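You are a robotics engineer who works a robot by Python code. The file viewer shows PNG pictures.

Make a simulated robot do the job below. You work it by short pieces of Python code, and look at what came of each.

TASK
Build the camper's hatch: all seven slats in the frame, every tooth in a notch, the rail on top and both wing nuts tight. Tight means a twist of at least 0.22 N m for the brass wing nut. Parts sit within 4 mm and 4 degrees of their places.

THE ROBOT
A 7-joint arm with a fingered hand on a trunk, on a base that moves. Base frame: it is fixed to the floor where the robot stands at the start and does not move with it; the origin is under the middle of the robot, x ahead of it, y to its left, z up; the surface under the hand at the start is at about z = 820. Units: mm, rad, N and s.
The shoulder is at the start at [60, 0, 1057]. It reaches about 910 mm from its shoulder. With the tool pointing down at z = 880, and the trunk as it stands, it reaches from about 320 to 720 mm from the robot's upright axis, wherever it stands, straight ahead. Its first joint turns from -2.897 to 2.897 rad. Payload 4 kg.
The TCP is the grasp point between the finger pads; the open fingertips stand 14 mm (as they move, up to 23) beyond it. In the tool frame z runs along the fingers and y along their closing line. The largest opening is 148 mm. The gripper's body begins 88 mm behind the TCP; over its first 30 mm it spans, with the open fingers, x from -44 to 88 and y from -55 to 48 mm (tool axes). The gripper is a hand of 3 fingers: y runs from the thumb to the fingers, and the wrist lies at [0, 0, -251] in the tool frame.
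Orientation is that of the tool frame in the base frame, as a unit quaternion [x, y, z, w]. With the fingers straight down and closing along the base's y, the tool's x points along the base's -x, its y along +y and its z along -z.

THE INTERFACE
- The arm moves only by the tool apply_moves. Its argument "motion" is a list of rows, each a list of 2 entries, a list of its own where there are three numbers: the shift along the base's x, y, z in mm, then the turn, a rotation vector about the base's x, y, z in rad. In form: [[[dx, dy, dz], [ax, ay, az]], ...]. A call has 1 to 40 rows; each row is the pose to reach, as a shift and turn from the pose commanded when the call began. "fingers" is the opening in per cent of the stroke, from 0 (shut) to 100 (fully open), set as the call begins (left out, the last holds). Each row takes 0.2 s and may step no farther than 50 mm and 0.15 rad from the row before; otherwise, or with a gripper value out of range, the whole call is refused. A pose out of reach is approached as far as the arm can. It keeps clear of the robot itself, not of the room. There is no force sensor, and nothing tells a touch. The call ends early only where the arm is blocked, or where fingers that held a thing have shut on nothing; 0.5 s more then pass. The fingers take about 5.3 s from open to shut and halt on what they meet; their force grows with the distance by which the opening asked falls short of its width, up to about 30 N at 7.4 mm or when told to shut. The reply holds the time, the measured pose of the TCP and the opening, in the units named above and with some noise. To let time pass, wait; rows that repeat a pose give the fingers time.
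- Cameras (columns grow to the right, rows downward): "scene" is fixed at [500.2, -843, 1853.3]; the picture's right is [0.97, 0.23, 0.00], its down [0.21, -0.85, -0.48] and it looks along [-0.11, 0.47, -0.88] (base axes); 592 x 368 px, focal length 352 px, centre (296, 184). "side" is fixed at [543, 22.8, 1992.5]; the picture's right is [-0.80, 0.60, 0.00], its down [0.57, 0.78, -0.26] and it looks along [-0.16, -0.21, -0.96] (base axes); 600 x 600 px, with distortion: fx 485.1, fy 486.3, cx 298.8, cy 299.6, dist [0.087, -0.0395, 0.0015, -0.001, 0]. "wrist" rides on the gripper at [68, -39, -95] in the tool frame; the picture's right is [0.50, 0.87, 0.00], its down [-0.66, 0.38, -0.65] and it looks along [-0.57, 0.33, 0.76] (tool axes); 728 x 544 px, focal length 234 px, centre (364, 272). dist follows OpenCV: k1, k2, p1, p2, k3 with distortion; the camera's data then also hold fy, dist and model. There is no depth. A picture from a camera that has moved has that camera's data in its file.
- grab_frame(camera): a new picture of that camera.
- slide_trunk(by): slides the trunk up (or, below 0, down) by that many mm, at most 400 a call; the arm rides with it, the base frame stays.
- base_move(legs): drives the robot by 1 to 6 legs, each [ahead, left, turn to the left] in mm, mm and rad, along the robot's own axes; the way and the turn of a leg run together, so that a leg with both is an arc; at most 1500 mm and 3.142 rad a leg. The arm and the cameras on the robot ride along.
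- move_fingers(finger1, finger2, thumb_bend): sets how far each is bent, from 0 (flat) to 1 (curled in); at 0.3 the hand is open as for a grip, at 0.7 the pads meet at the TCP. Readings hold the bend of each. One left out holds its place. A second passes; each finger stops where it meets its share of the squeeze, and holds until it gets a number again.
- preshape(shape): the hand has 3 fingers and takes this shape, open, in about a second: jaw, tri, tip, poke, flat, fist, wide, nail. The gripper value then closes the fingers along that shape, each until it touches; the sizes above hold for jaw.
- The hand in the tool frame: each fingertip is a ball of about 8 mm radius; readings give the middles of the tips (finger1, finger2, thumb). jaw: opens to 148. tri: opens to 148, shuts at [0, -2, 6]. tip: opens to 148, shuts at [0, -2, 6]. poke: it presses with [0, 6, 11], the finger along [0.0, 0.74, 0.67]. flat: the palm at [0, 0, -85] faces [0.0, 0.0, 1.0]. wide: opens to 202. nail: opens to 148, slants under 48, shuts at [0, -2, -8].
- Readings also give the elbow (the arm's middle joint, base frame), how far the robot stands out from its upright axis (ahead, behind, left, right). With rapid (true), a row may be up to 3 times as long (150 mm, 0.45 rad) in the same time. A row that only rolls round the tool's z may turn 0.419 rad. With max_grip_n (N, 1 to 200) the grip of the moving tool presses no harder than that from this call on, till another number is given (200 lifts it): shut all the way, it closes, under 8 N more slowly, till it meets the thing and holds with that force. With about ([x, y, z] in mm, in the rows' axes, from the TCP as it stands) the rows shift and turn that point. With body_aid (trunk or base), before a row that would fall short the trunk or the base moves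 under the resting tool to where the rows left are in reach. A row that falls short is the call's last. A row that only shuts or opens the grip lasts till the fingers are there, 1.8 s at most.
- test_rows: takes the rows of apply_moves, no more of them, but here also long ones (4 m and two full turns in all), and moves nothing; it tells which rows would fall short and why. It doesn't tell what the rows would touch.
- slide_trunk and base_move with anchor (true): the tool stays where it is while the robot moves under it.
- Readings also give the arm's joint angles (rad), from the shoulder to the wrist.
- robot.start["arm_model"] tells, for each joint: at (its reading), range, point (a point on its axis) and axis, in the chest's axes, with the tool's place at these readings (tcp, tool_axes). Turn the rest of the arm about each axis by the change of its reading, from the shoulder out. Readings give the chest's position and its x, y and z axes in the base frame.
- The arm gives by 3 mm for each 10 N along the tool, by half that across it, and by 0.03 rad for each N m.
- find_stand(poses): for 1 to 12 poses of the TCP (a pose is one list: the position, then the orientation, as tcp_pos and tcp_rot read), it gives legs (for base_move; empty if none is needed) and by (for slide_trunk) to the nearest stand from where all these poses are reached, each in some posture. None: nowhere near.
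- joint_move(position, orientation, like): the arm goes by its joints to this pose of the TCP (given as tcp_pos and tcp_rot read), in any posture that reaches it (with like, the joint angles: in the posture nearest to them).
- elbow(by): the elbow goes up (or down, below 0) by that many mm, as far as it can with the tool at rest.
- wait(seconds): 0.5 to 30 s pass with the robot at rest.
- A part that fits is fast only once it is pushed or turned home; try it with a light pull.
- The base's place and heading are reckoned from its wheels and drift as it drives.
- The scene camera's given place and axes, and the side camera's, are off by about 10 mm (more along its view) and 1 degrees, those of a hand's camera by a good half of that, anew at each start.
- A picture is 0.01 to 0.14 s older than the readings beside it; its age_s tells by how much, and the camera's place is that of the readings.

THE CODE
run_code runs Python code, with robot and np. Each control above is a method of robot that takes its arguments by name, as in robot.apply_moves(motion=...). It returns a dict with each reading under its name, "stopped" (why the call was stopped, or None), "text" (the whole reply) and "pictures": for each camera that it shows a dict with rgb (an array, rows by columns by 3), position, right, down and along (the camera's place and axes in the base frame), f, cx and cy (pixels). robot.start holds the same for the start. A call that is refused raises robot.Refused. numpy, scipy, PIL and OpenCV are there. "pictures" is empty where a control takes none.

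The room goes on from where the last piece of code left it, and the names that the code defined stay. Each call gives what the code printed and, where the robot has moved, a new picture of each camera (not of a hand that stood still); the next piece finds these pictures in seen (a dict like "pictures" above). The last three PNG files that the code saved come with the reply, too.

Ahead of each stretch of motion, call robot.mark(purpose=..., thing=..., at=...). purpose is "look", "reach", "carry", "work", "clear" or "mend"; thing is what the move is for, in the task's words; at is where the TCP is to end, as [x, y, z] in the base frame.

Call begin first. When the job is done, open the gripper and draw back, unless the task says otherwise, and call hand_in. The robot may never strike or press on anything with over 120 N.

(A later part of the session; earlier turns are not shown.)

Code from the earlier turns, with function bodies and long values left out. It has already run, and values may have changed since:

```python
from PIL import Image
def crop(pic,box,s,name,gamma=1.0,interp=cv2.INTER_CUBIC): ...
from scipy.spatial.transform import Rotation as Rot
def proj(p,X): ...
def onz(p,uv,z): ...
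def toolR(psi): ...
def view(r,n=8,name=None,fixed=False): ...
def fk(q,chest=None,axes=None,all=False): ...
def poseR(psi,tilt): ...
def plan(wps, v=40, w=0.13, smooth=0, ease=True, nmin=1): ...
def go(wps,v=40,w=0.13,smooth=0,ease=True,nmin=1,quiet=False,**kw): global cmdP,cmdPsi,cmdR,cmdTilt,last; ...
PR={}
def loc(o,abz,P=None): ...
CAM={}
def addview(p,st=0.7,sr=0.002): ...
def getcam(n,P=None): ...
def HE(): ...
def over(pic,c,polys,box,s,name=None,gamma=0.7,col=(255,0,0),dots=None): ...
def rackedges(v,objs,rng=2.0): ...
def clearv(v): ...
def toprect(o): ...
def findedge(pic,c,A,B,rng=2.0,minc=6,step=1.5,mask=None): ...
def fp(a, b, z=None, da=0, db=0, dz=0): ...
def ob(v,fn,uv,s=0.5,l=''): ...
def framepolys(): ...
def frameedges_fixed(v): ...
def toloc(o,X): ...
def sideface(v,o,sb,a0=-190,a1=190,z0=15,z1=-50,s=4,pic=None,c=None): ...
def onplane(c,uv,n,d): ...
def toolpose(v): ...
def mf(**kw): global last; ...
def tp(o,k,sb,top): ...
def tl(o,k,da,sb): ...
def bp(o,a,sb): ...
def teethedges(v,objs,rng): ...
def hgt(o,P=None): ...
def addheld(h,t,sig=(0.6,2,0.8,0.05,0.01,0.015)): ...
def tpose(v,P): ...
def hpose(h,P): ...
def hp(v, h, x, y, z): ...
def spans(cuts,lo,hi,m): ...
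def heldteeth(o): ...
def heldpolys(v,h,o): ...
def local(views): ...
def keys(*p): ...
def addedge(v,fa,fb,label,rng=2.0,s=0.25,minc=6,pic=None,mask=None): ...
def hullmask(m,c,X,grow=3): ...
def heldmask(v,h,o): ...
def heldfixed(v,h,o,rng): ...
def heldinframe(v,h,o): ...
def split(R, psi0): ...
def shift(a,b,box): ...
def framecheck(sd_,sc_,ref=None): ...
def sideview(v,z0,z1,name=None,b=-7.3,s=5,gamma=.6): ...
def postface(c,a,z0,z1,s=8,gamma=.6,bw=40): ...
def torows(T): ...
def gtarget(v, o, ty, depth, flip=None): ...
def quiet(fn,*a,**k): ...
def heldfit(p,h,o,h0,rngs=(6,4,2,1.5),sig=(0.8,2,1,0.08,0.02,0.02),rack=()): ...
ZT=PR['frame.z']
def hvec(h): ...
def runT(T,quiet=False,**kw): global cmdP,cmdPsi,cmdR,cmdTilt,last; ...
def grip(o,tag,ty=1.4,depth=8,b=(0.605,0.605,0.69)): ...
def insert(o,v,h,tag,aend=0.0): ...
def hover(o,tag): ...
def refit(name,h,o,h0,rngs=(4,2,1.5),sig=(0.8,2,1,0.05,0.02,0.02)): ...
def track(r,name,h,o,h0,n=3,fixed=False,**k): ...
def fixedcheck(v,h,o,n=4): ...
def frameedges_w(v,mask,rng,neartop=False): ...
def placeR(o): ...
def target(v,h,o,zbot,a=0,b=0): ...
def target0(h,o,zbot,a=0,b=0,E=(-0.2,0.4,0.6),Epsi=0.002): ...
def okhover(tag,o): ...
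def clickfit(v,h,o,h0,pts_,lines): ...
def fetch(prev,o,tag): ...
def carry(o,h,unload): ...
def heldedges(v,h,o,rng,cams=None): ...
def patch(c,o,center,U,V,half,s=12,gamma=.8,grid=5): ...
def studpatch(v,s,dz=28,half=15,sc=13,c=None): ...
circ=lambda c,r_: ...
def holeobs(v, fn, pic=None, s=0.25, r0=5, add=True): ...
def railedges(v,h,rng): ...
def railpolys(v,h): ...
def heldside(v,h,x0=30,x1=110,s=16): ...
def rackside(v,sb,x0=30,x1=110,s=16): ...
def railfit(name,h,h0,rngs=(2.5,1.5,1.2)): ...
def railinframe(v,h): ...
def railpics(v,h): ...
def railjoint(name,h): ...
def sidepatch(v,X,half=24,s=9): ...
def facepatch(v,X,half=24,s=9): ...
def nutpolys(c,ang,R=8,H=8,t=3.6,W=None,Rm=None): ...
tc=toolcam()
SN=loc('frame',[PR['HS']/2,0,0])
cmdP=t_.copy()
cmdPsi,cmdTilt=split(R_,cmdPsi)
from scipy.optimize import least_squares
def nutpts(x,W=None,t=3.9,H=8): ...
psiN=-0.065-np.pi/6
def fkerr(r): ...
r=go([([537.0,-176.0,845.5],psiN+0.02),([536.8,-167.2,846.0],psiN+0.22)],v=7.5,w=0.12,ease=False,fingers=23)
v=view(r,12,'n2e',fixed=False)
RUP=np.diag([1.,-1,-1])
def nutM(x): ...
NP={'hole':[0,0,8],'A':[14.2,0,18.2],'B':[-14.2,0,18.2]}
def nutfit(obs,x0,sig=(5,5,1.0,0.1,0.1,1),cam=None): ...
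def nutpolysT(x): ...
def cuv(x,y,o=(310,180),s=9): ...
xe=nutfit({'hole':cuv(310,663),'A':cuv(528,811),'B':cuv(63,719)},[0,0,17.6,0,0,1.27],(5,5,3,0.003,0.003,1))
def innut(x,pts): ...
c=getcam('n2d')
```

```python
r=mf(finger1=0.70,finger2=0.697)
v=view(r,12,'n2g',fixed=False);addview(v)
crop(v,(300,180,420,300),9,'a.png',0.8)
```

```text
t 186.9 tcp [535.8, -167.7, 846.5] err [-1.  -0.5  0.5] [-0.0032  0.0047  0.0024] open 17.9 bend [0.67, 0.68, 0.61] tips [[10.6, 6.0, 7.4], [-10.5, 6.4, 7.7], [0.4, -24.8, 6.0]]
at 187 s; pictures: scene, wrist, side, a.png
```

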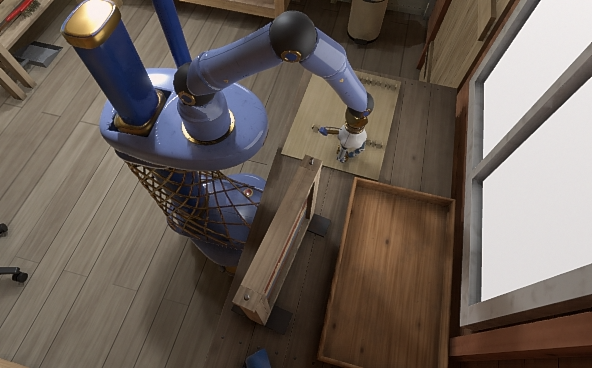

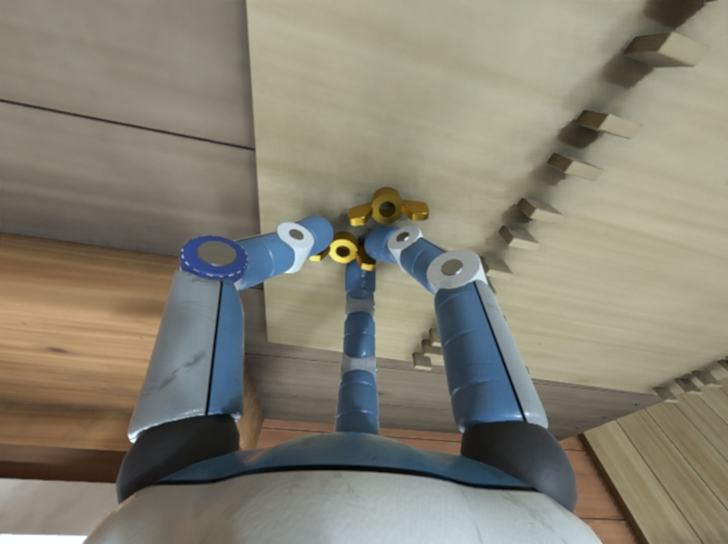

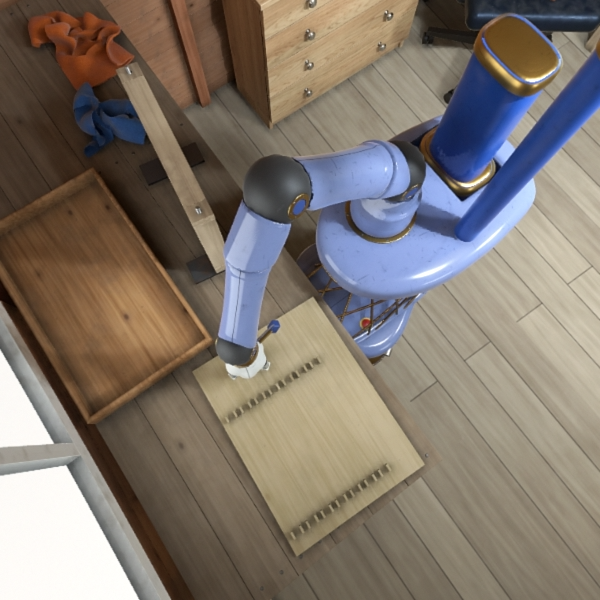

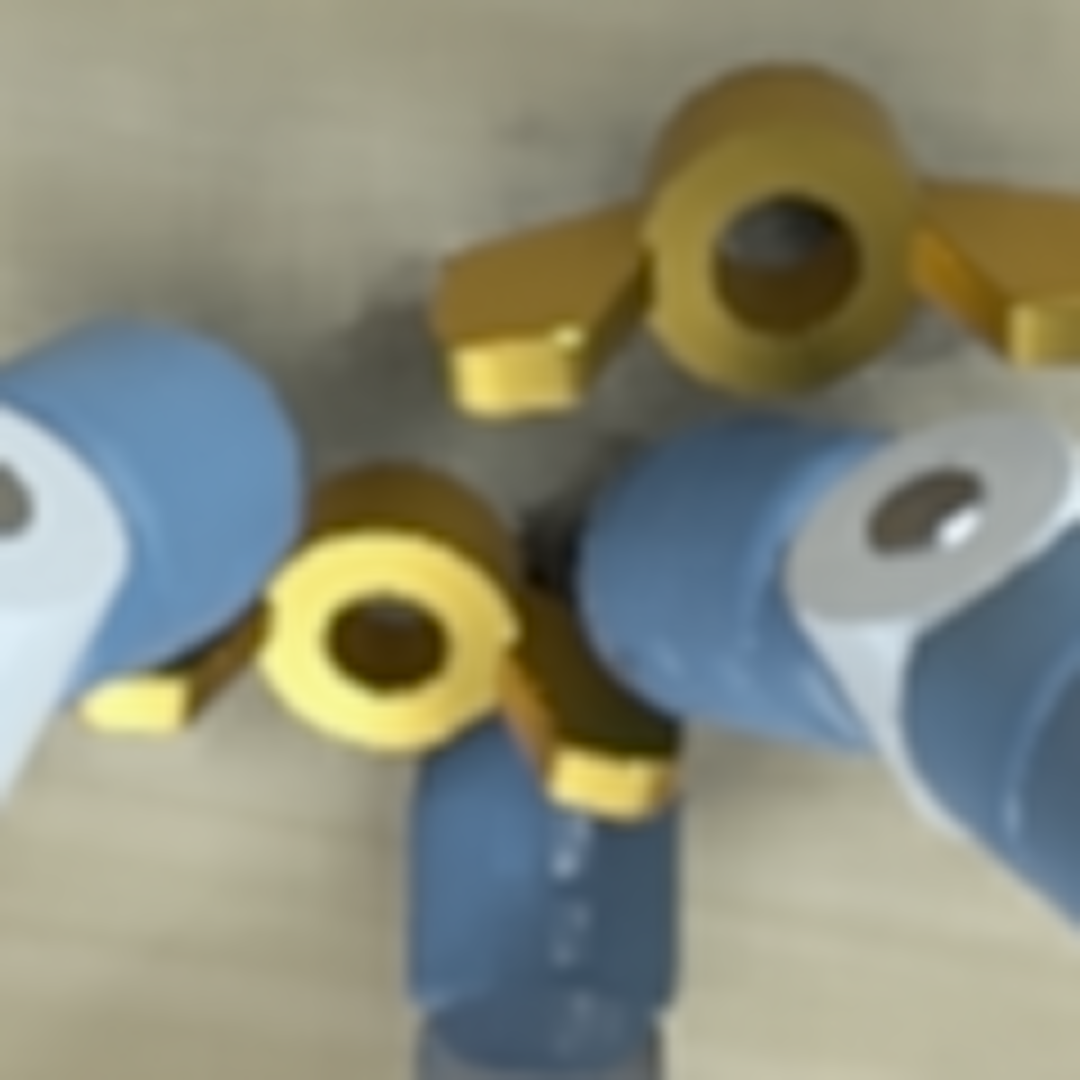

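```python
O=(300,180)
xg=nutfit({'hole':cuv(386,642,O),'A':cuv(605,787,O),'B':cuv(136,704,O)},xe,(5,5,1,0.1,0.1,1))
print(innut(xg,[[9.5,5.5,6.5],[-9.8,5.7,6.5],[0,-24.5,6]]))
robot.mark(purpose='carry',thing='wing nut',at=[float(SN[0]),float(SN[1]),1172])
r=go([(cmdP+[0,0,24],None)],v=8,ease=False)
v=view(r,12,'n2l',fixed=False);addview(v)
crop(v,(300,180,420,300),9,'a.png',0.8)
```

```text
nut base [-5.6 -8.7 18.5] tilt deg [1.4 1. ] ang 72.9 res [-0.    0.01  0.04  0.01 -0.03 -0.01]
[[ 17.8  10.5  12.1]
 [ 12.3  -8.   12.4]
 [-13.7  10.3  12. ]]
3 rows t 187.9 tcp [536.9, -166.9, 871.5] err [0.1 0.3 1.5] [-0.0036  0.0027  0.0024] open 15.9 tips [[6.0, 4.1, 5.5], [-8.4, 6.2, 5.5], [0.4, -24.8, 6.0]] q [0.098, 0.738, 0.37, 1.895, -0.456, 0.593, -0.637] elbow [354.8, -264.7, 1372.6] chest [40.9, -253.6, 1145.3]
at 188 s; pictures: scene, wrist, side, a.png
```

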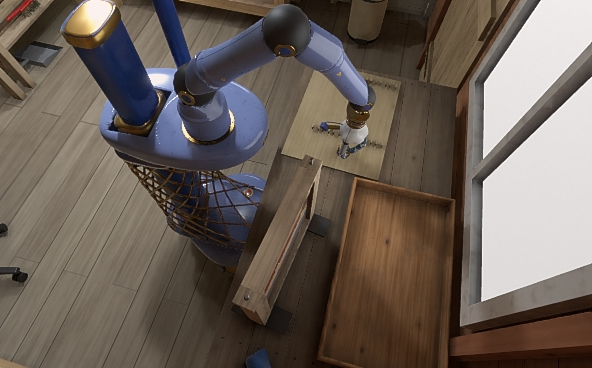

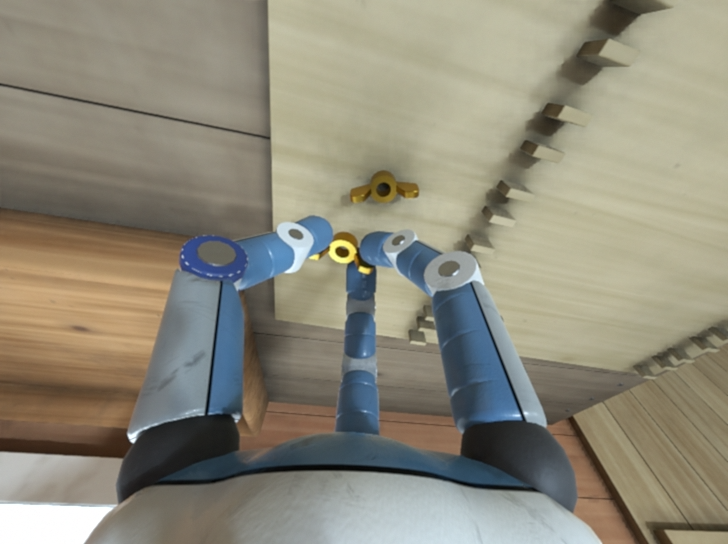

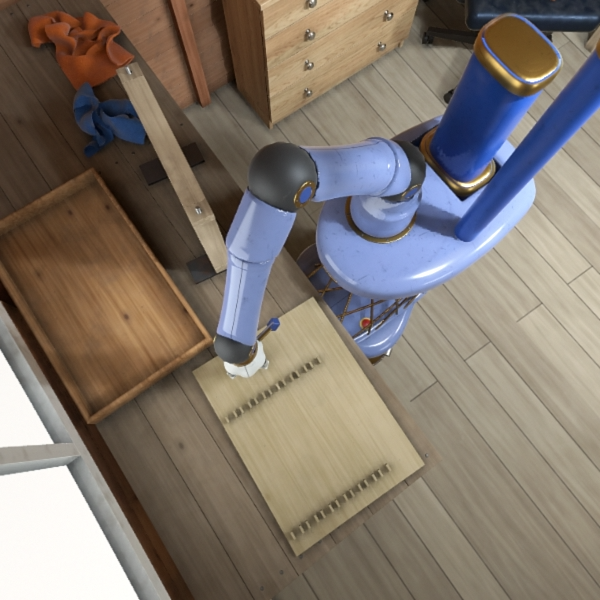

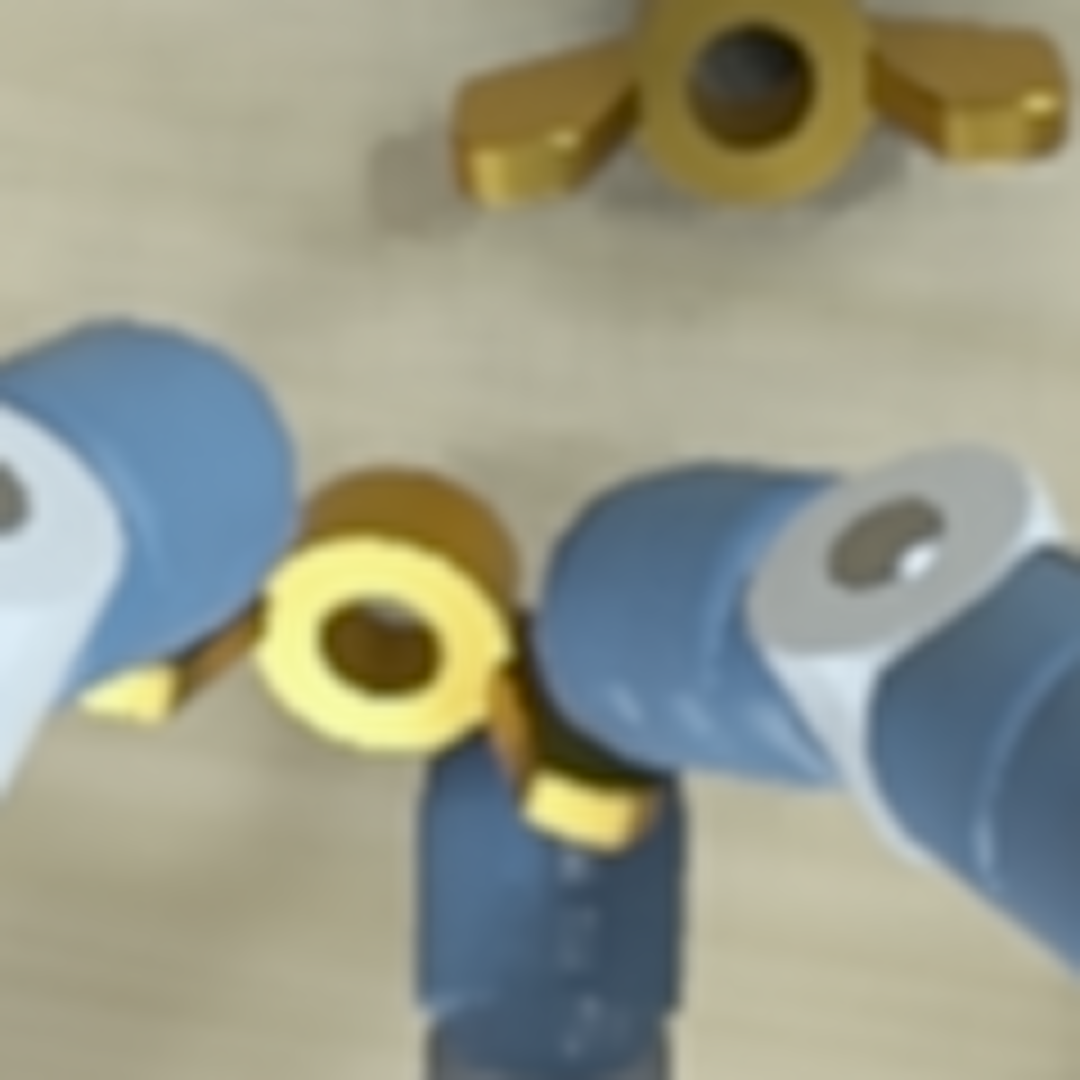

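```python
NP.update({'Ai':[11.4,0,18.2],'Bi':[-11.4,0,18.2]})
print(nutfit({'hole':cuv(386,642,O),'A':cuv(605,787,O),'Bi':cuv(189,706,O),'Ai':cuv(550,778,O)},xe,(5,5,1,0.1,0.1,1)))
xl=nutfit({'hole':cuv(381,646,O),'A':cuv(583,812,O),'Bi':cuv(170,697,O),'Ai':cuv(530,796,O)},xg,(5,5,1,0.2,0.2,1))
print(innut(xl,[[7.2,4.3,6],[-8.6,5.6,6],[0,-24.5,6]]))
over(v,tc,nutpolysT(xl),(300,215,400,295),11,'a.png')
```

```text
nut base [-6.7 -8.2 19.9] tilt deg [1.  0.3] ang 74.1 res [-0.02 -0.   -0.45  0.02 -0.3  -0.03  0.77  0.06]
[-6.65803192 -8.2465293  19.9397451   0.01664196  0.00531282  1.29300099]
nut base [-6.2 -7.9 19.2] tilt deg [-3.5  3.4] ang 75.6 res [ 0.03  0.01 -0.43 -0.19 -0.17 -0.04  0.57  0.24]
[[ 16.1  10.5  11.6]
 [ 13.4  -5.2  12.5]
 [-13.5  10.7  13.8]]
at 188 s; pictures: a.png
```

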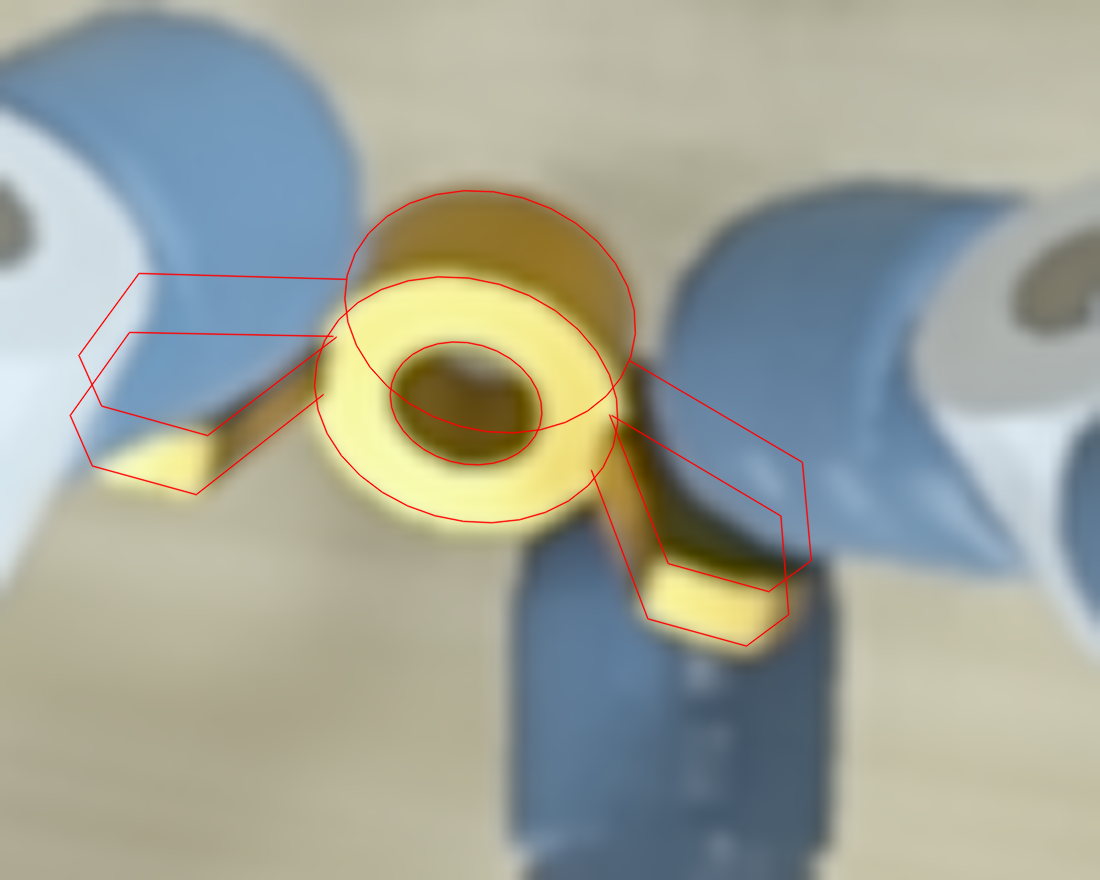

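```python
r=go([([528,-178,925],cmdPsi+0.4)],v=25,w=0.13)
v=view(r,12,'n2m',fixed=False);addview(v)
crop(v,(300,180,420,300),9,'a.png',0.8)
```

```text
5 rows t 189.2 tcp [526.9, -179.3, 925.9] err [-1.1 -1.3  0.9] [-0.0021  0.004   0.0006] open 16.4 tips [[6.0, 4.1, 5.5], [-8.4, 6.2, 5.5], [0.4, -24.8, 6.0]] q [0.262, 0.621, 0.543, 1.941, -0.476, 0.712, -1.035] elbow [318.4, -291.6, 1399.7] chest [41.0, -253.7, 1145.3]
at 189 s; pictures: scene, wrist, side, a.png
```

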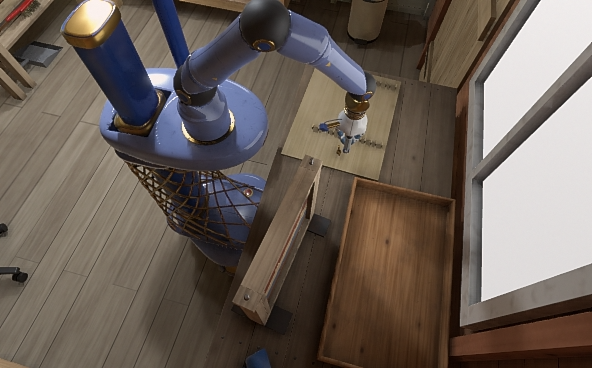

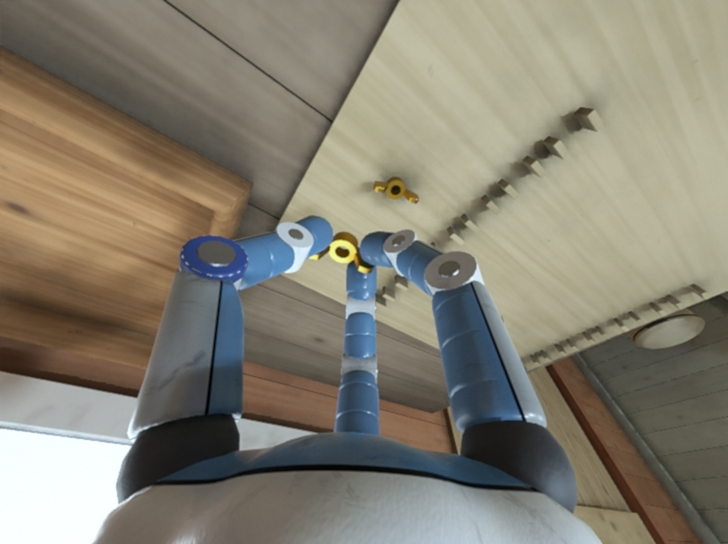

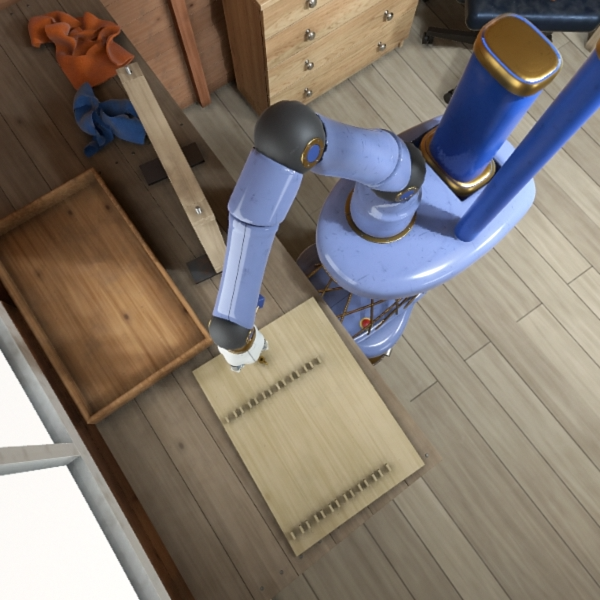

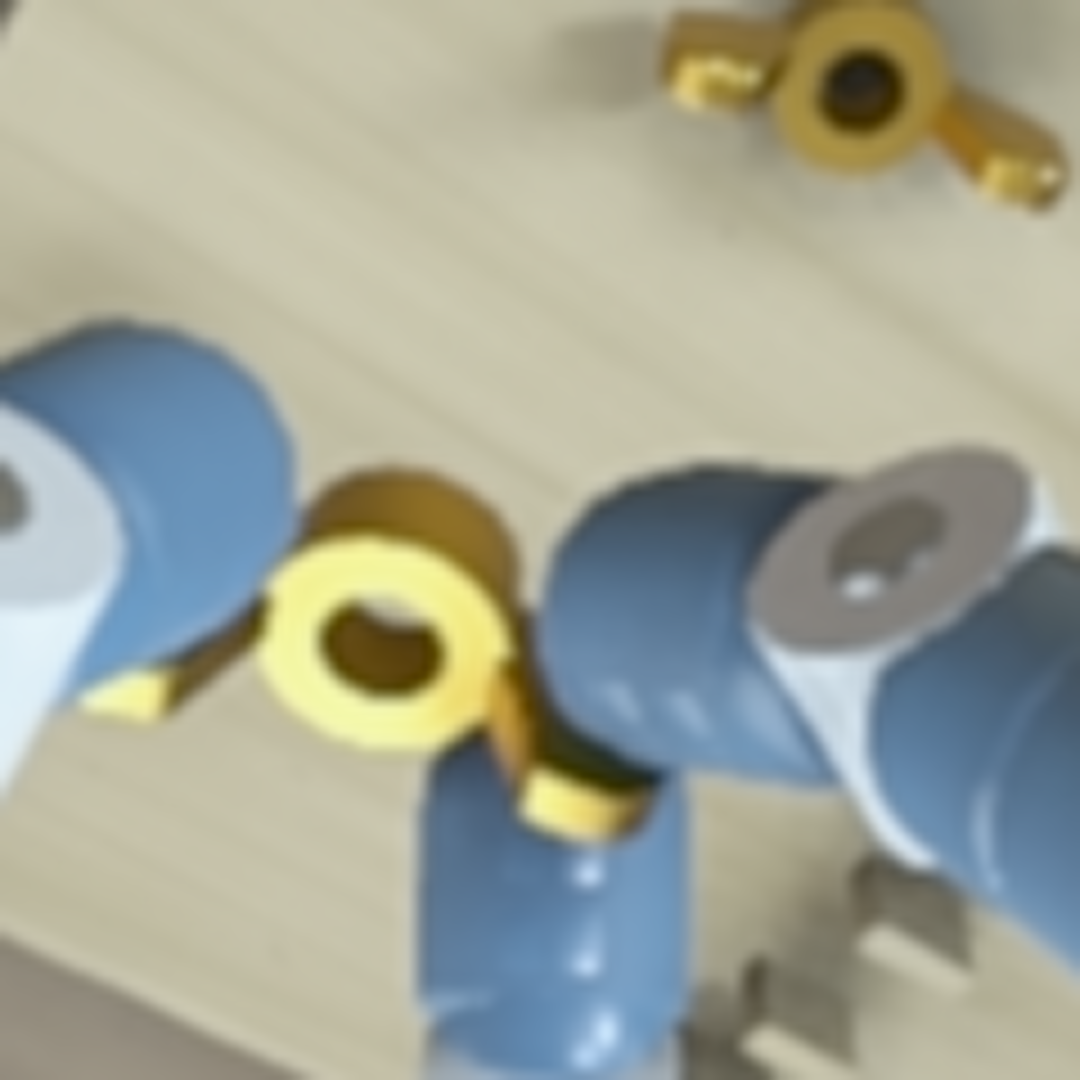

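```python
def onnut(x,uv,z):
    M=nutM(x);n=M[:,2];return (onplane(tc,uv,n,n@(x[:3]+n*z))-x[:3])@M
print(onnut(xe,cuv(472,800),18.2),onnut(xe,cuv(115,724),18.2),onnut(xg,cuv(550,778,O),18.2),onnut(xg,cuv(189,706,O),18.2))
NP.update({'Ai':[10.95,0,18.2],'Bi':[-11.1,0,18.2]})
x0=xg.copy();x0[2]=18.0;x0[3:5]=0
xl=nutfit({'hole':cuv(382,646,O),'A':cuv(582,812,O),'Bi':cuv(168,697,O),'Ai':cuv(527,796,O)},x0,(5,5,0.7,0.3,0.3,1))
print(innut(xl,[[7.6,4.6,4.5],[-8.6,5.6,5.5],[0,-24.5,6]]))
over(v,tc,nutpolysT(xl),(300,215,400,295),11,'b.png')
def nutgoal(x,P,psi):
    # TCP pose that puts the nut's base at P with its axis upright
    ax=toolR(psi).apply(nutM(x)[:,2]);c_=np.cross(ax,[0,0,1.]);tilt=c_/np.linalg.norm(c_)*np.arcsin(np.linalg.norm(c_))
    return (np.array(P)-poseR(psi,tilt).apply(x[:3]),psi,tilt)
ZS=ZT+38.7
g=nutgoal(xl,[SN[0],SN[1],ZS+19],0.9);print(g)
T=plan([([505,-240,1130],0.45),([460,-360,1225],0.8,g[2]),g],v=40,smooth=70)
T2=np.array([np.r_[q[0],q[1],q[2]] for q in [nutgoal(xl,[SN[0],SN[1],ZS],p) for p in np.arange(0.9,-4.6,-0.3)]])
print(len(T),robot.test_rows(motion=torows(np.vstack([T,T2])))['text'])
```

```text
[10.7106577  -0.03953947 18.2       ] [-11.11167393   0.37133776  18.2       ] [10.76177463 -0.05825884 18.2       ] [-11.13495914   0.55857585  18.2       ]
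nut base [-5.2 -8.1 17.8] tilt deg [-4.7  3.3] ang 74.6 res [ 0.    0.   -0.18 -0.1   0.04  0.    0.14  0.08]
[[ 16.8   9.4  11.4]
 [ 13.4  -6.5  11.3]
 [-13.3   9.8  12.7]]
(array([ 438.16392292, -408.89141315, 1190.51537789]), 0.9, array([-0.00591892, -0.10040783,  0.        ]))
13 every row is in reach
fingertips at the last pose, as now bent (base frame): [[438.0, -426.0, 1166.0], [433.0, -410.0, 1167.0], [465.0, -413.0, 1169.0]]
at 189 s; pictures: scene, wrist, side, b.png
```

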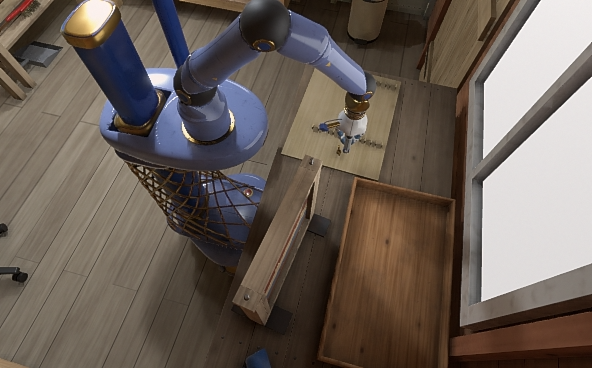

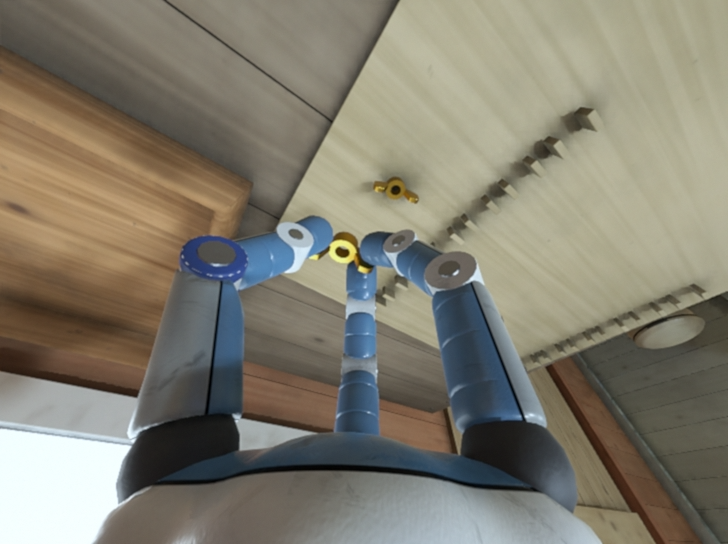

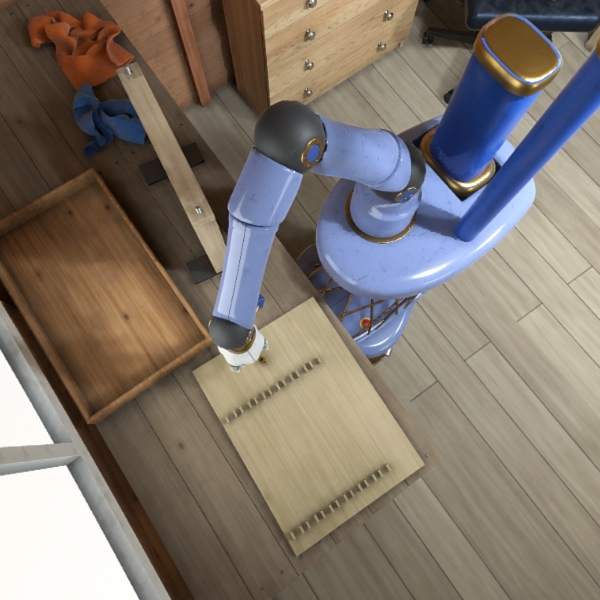

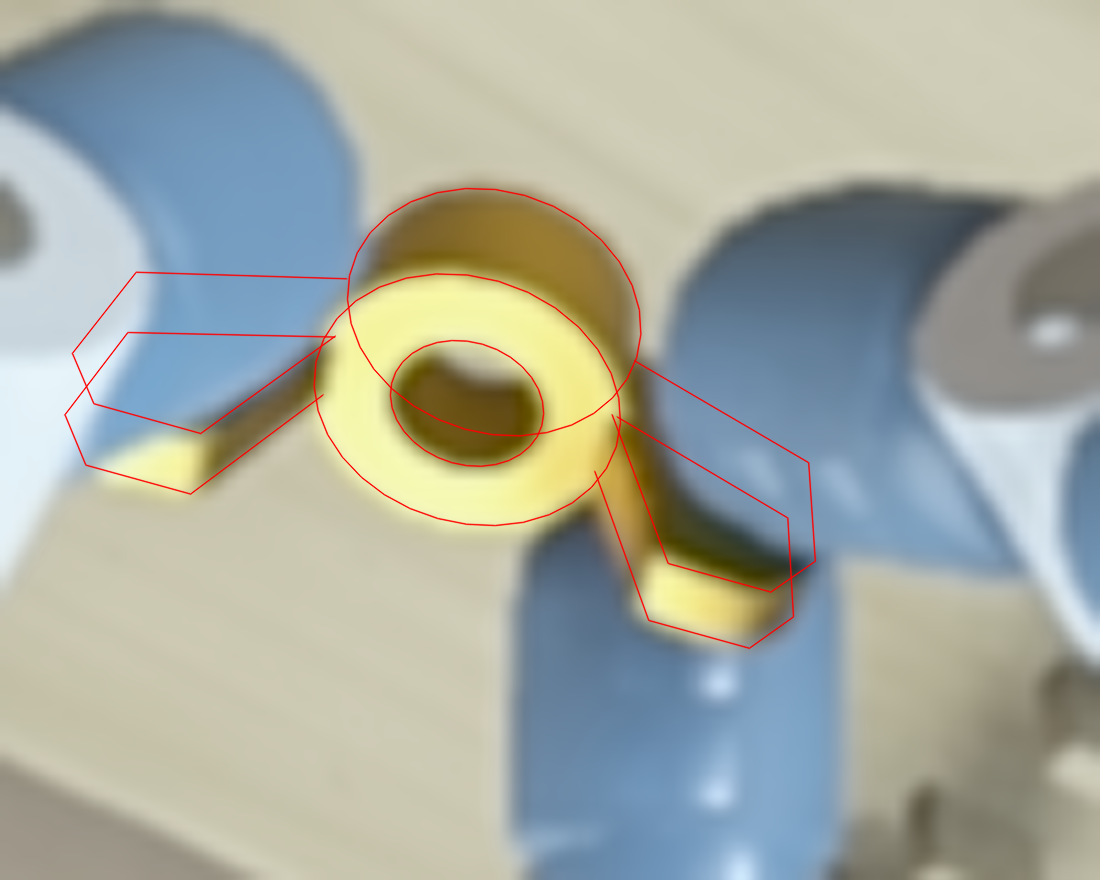

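```python
xl[3:5]*=0.9
xl[:3]=onz(tc,cuv(382,646,O),9.85)-8*nutM(xl)[:,2]
g=nutgoal(xl,[SN[0],SN[1],ZS+19],0.9)
r=go([([505,-240,1130],0.45),([458,-360,1225],0.8,g[2]),g],v=38,smooth=70)
v=view(r,12,'n2s',fixed=True);addview(v);print(fkerr(r))
def studpolys(S,z0=None):
    z0=z0 or ZT+21.5;a=np.linspace(0,2*np.pi,25)
    return [np.c_[S[0]+r_*np.cos(a),S[1]+r_*np.sin(a),0*a+z] for r_,z in((3.3,ZS),(4,z0))]
def railtop(z=21.5):
    L_,W_=PR['RL']/2,PR['RW']/2
    return [np.array([loc('frame',[a,b,z]) for a,b in((0,W_),(L_,W_),(L_,-W_),(0,-W_))]),np.array([loc('frame',[a,b,z]) for a,b in((100,W_),(L_,W_),(L_,-W_),(100,-W_))]),np.array([loc('frame',[-a,b,z]) for a,b in((100,W_),(L_,W_),(L_,-W_),(100,-W_))])]
crop(v,(300,180,420,300),9,'a.png',0.8)
over(v,getcam('n2s'),studpolys(SN)+railtop(),(260,120,440,300),6,'b.png')
```

```text
13 rows t 192.2 tcp [437.5, -409.2, 1192.7] err [-0.7 -0.3  2. ] [-0.0024  0.0001  0.0057] open 16.5 tips [[6.0, 4.1, 5.5], [-8.4, 6.2, 5.5], [0.4, -24.8, 6.0]] q [1.028, -0.038, 0.555, 1.841, 0.058, 1.251, -2.967] elbow [127.4, -260.9, 1484.6] chest [40.8, -253.5, 1145.3]
[-2.4 -0.3  2. ]
at 192 s; pictures: scene, wrist, side, a.png, b.png
```

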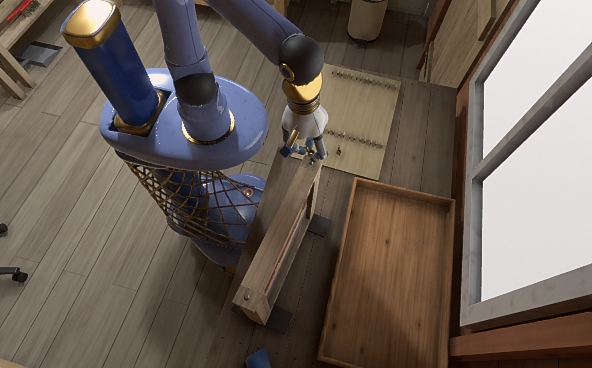

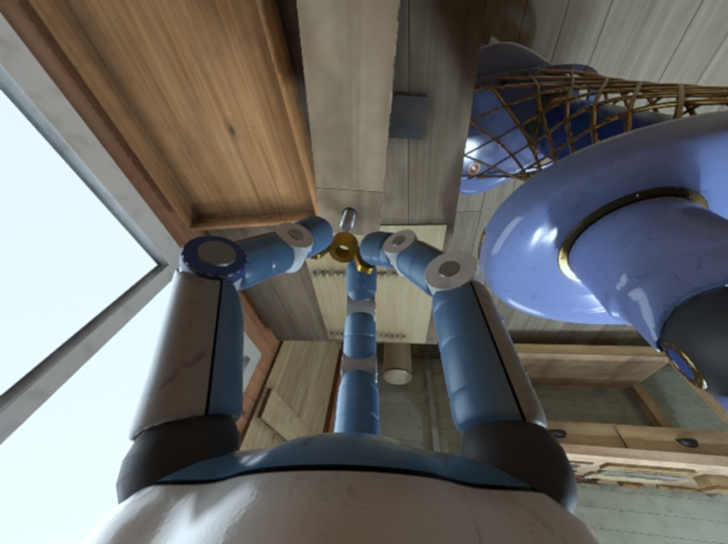

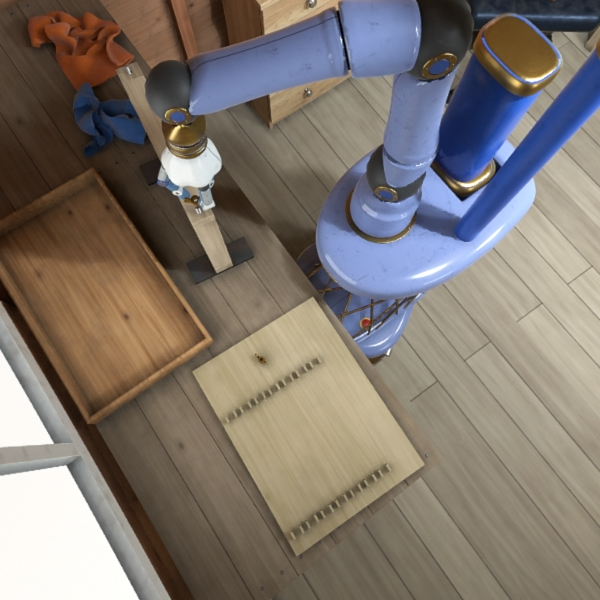

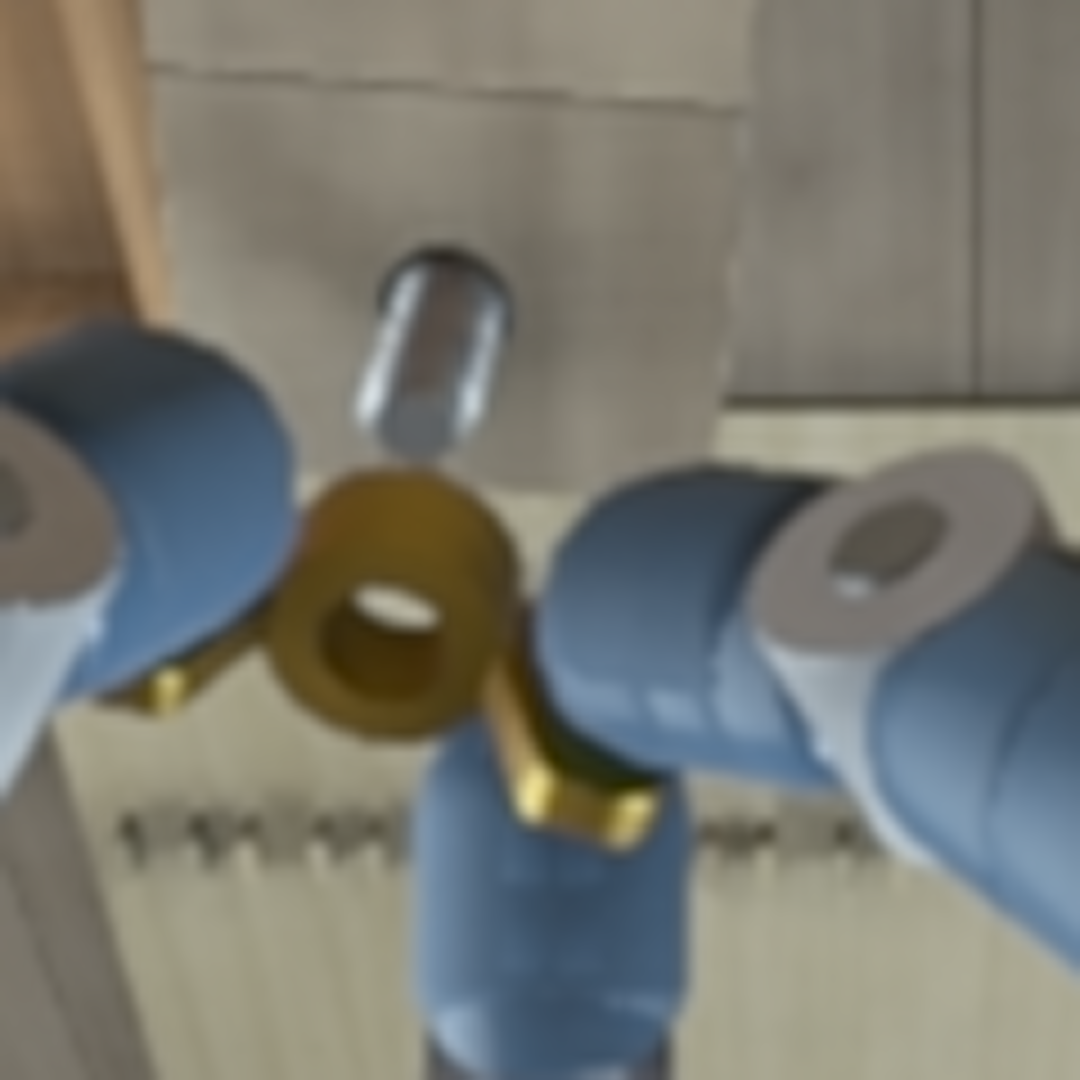

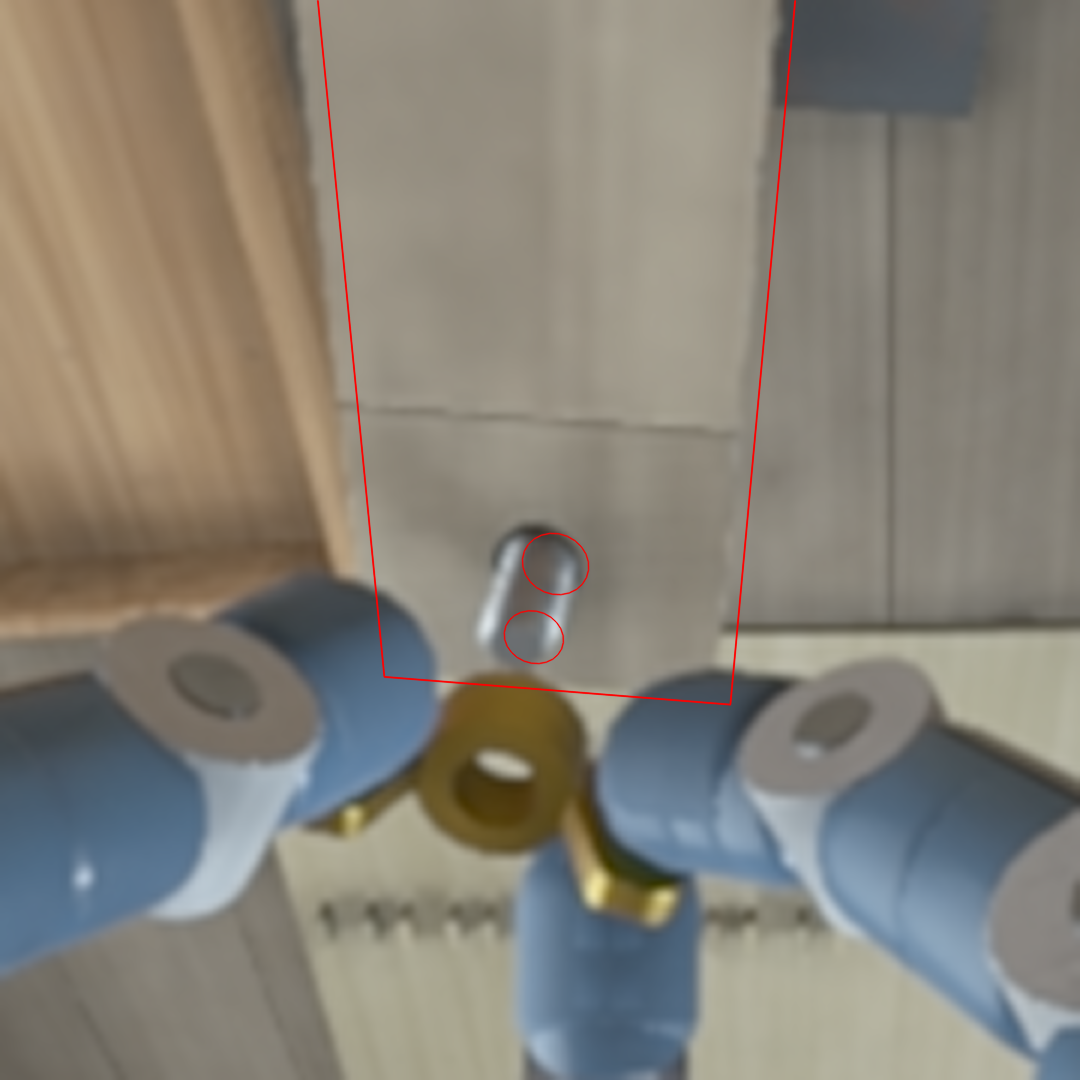

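```python
c=getcam('n2s');t_,R_=tpose('n2s',PR)
def nutW(x,t_,R_): return [p@R_.T+t_ for p in nutpolysT(x)]
nb=R_@xl[:3]+t_;print('nut base',nb,'tip',onz(c,cuv(416,428,O),ZS),'foot',onz(c,cuv(445,308,O),ZT+21.5),onz(c,cuv(445,308,O),ZT+20),SN)
sd=getcam('side');sc=getcam('scene')
a=over(v['SD'],sd,[],(180,185,215,225),22);b=over(v['SD'],sd,nutW(xl,t_,R_)+studpolys(SN),(180,185,215,225),22)
Image.fromarray(np.hstack([a,b])).save('a.png')
a=over(v['SC'],sc,[],(295,140,328,172),22);b=over(v['SC'],sc,nutW(xl,t_,R_)+studpolys(SN),(295,140,328,172),22)
Image.fromarray(np.hstack([a,b])).save('b.png')
```

```text
nut base [ 448.70638927 -410.20771842 1175.83163205] tip [ 451.4617505  -409.13823933 1154.81206607] foot [ 451.73413769 -410.04168437 1137.61206607] [ 452.09615108 -409.30189552 1136.11206607] [ 449.43510252 -409.96136471 1116.11206607]
at 192 s; pictures: a.png, b.png
```

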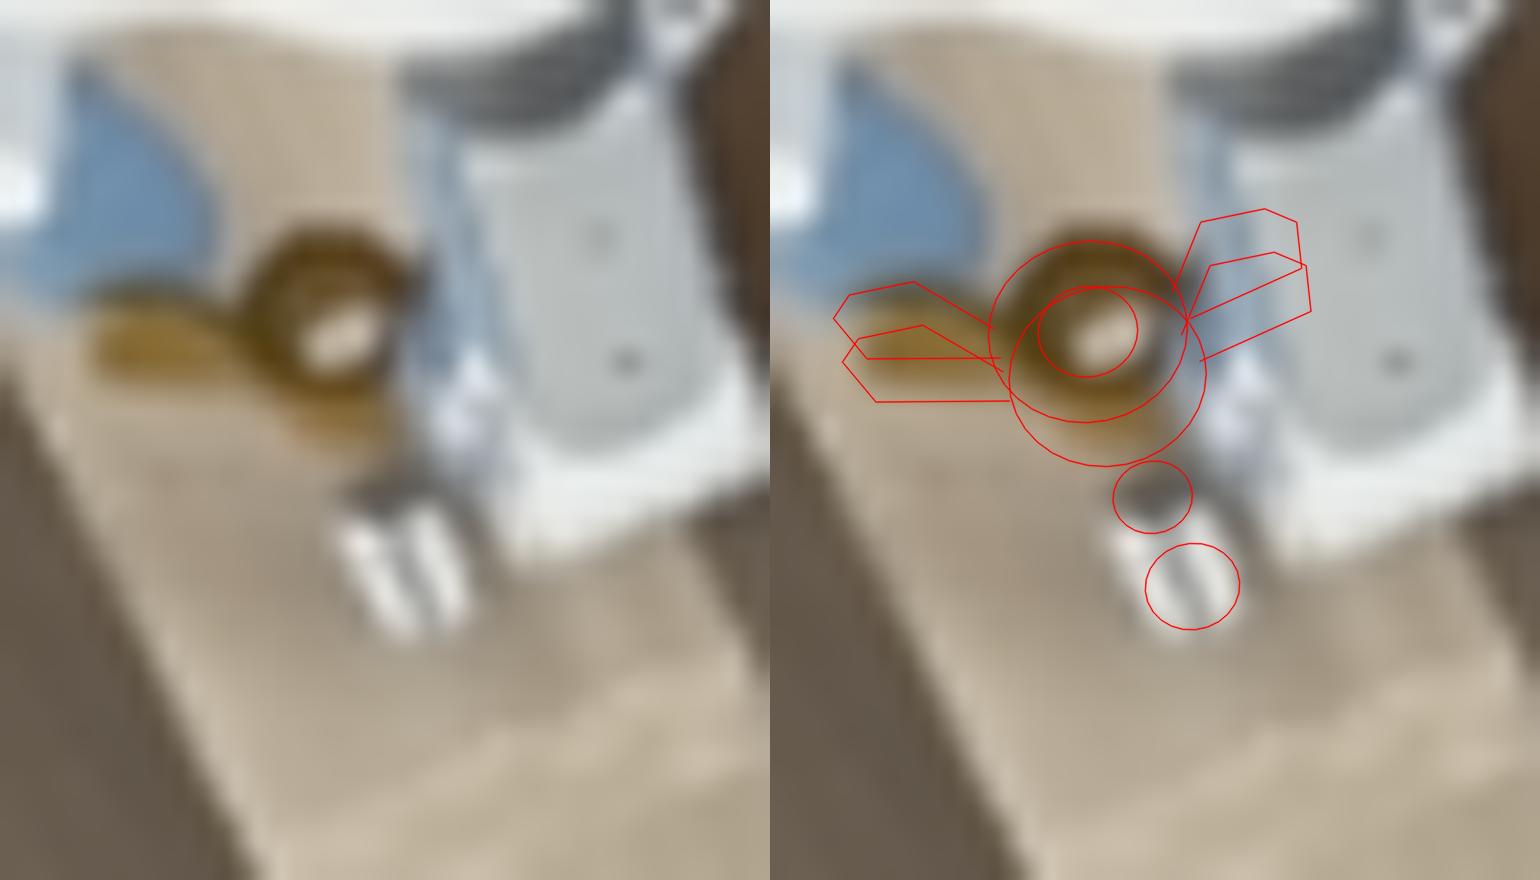

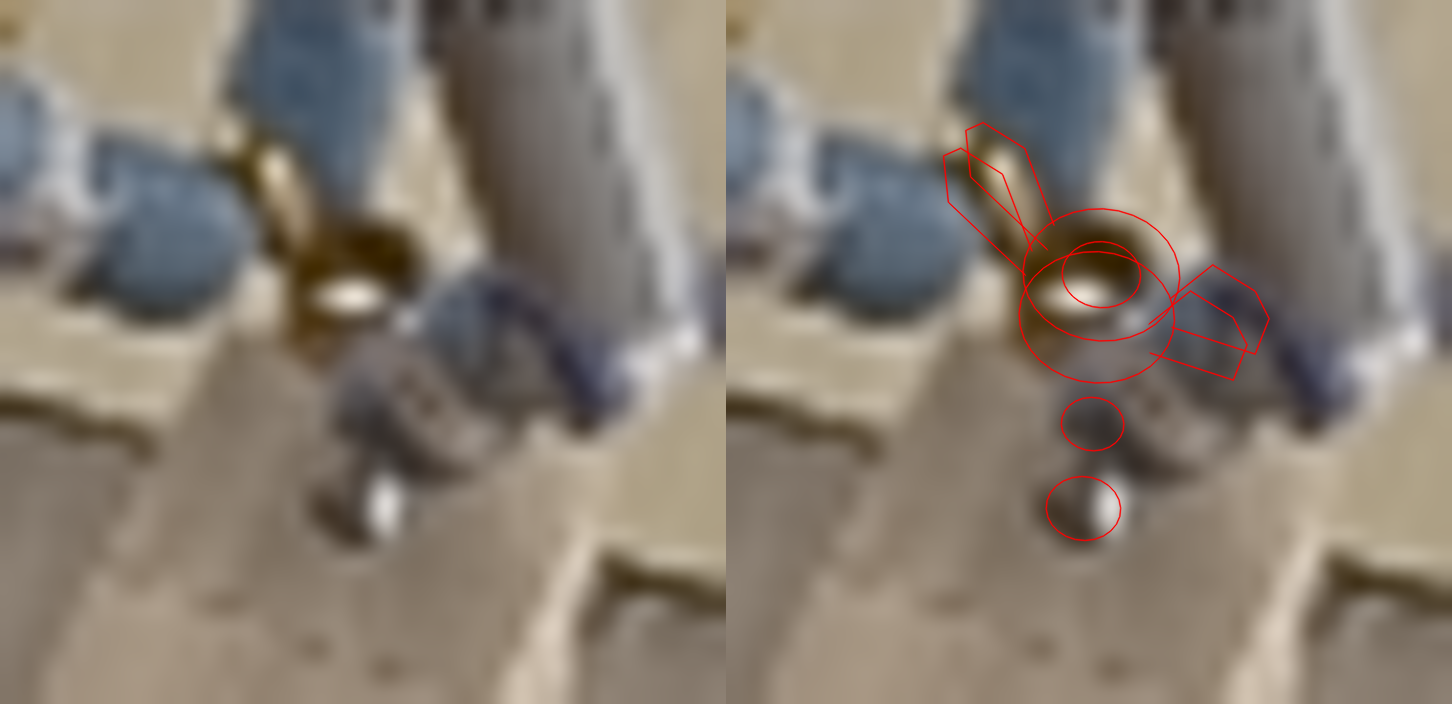

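```python
r=go([(cmdP+[2.4,0.5,-17.5],None)],v=8)
v=view(r,12,'n2t',fixed=True);addview(v);print(fkerr(r))
def nutcheck(n,S,box=(180,185,215,225),box2=(295,140,328,172),x=None):
    x=xl if x is None else x
    v=CAM[n];t_,R_=tpose(n,PR);print('nut base',(R_@x[:3]+t_).round(1))
    pl=nutW(x,t_,R_)+studpolys(S)
    a=over(v['SD'],sd,[],box,20);b=over(v['SD'],sd,pl,box,20)
    Image.fromarray(np.hstack([a,b])).save('b.png')
    M=nutM(x);ax=np.array([x[:3]+M[:,2]*k for k in(8,-25)]);a_=np.linspace(0,2*np.pi,25)
    rings=[np.c_[4*np.cos(a_),4*np.sin(a_),0*a_+k]@M.T+x[:3] for k in(0,-20)]
    Image.fromarray(np.hstack([over(v,tc,[],(305,205,385,285),10),over(v,tc,nutpolysT(x)+[ax]+rings,(305,205,385,285),10)])).save('a.png')
nutcheck('n2t',SN)
```

```text
4 rows t 193.4 tcp [439.6, -407.7, 1175.7] err [-1.   0.7  2.5] [-0.0014  0.0028  0.0031] open 16.5 tips [[6.0, 4.1, 5.5], [-8.4, 6.2, 5.5], [0.4, -24.8, 6.0]] q [1.018, -0.019, 0.559, 1.878, 0.045, 1.199, -2.95] elbow [130.5, -262.5, 1482.6] chest [40.9, -253.6, 1145.3]
[-2.  -0.8  1.9]
nut base [ 450.8 -408.7 1158.8]
at 193 s; pictures: scene, wrist, side, b.png, a.png
```

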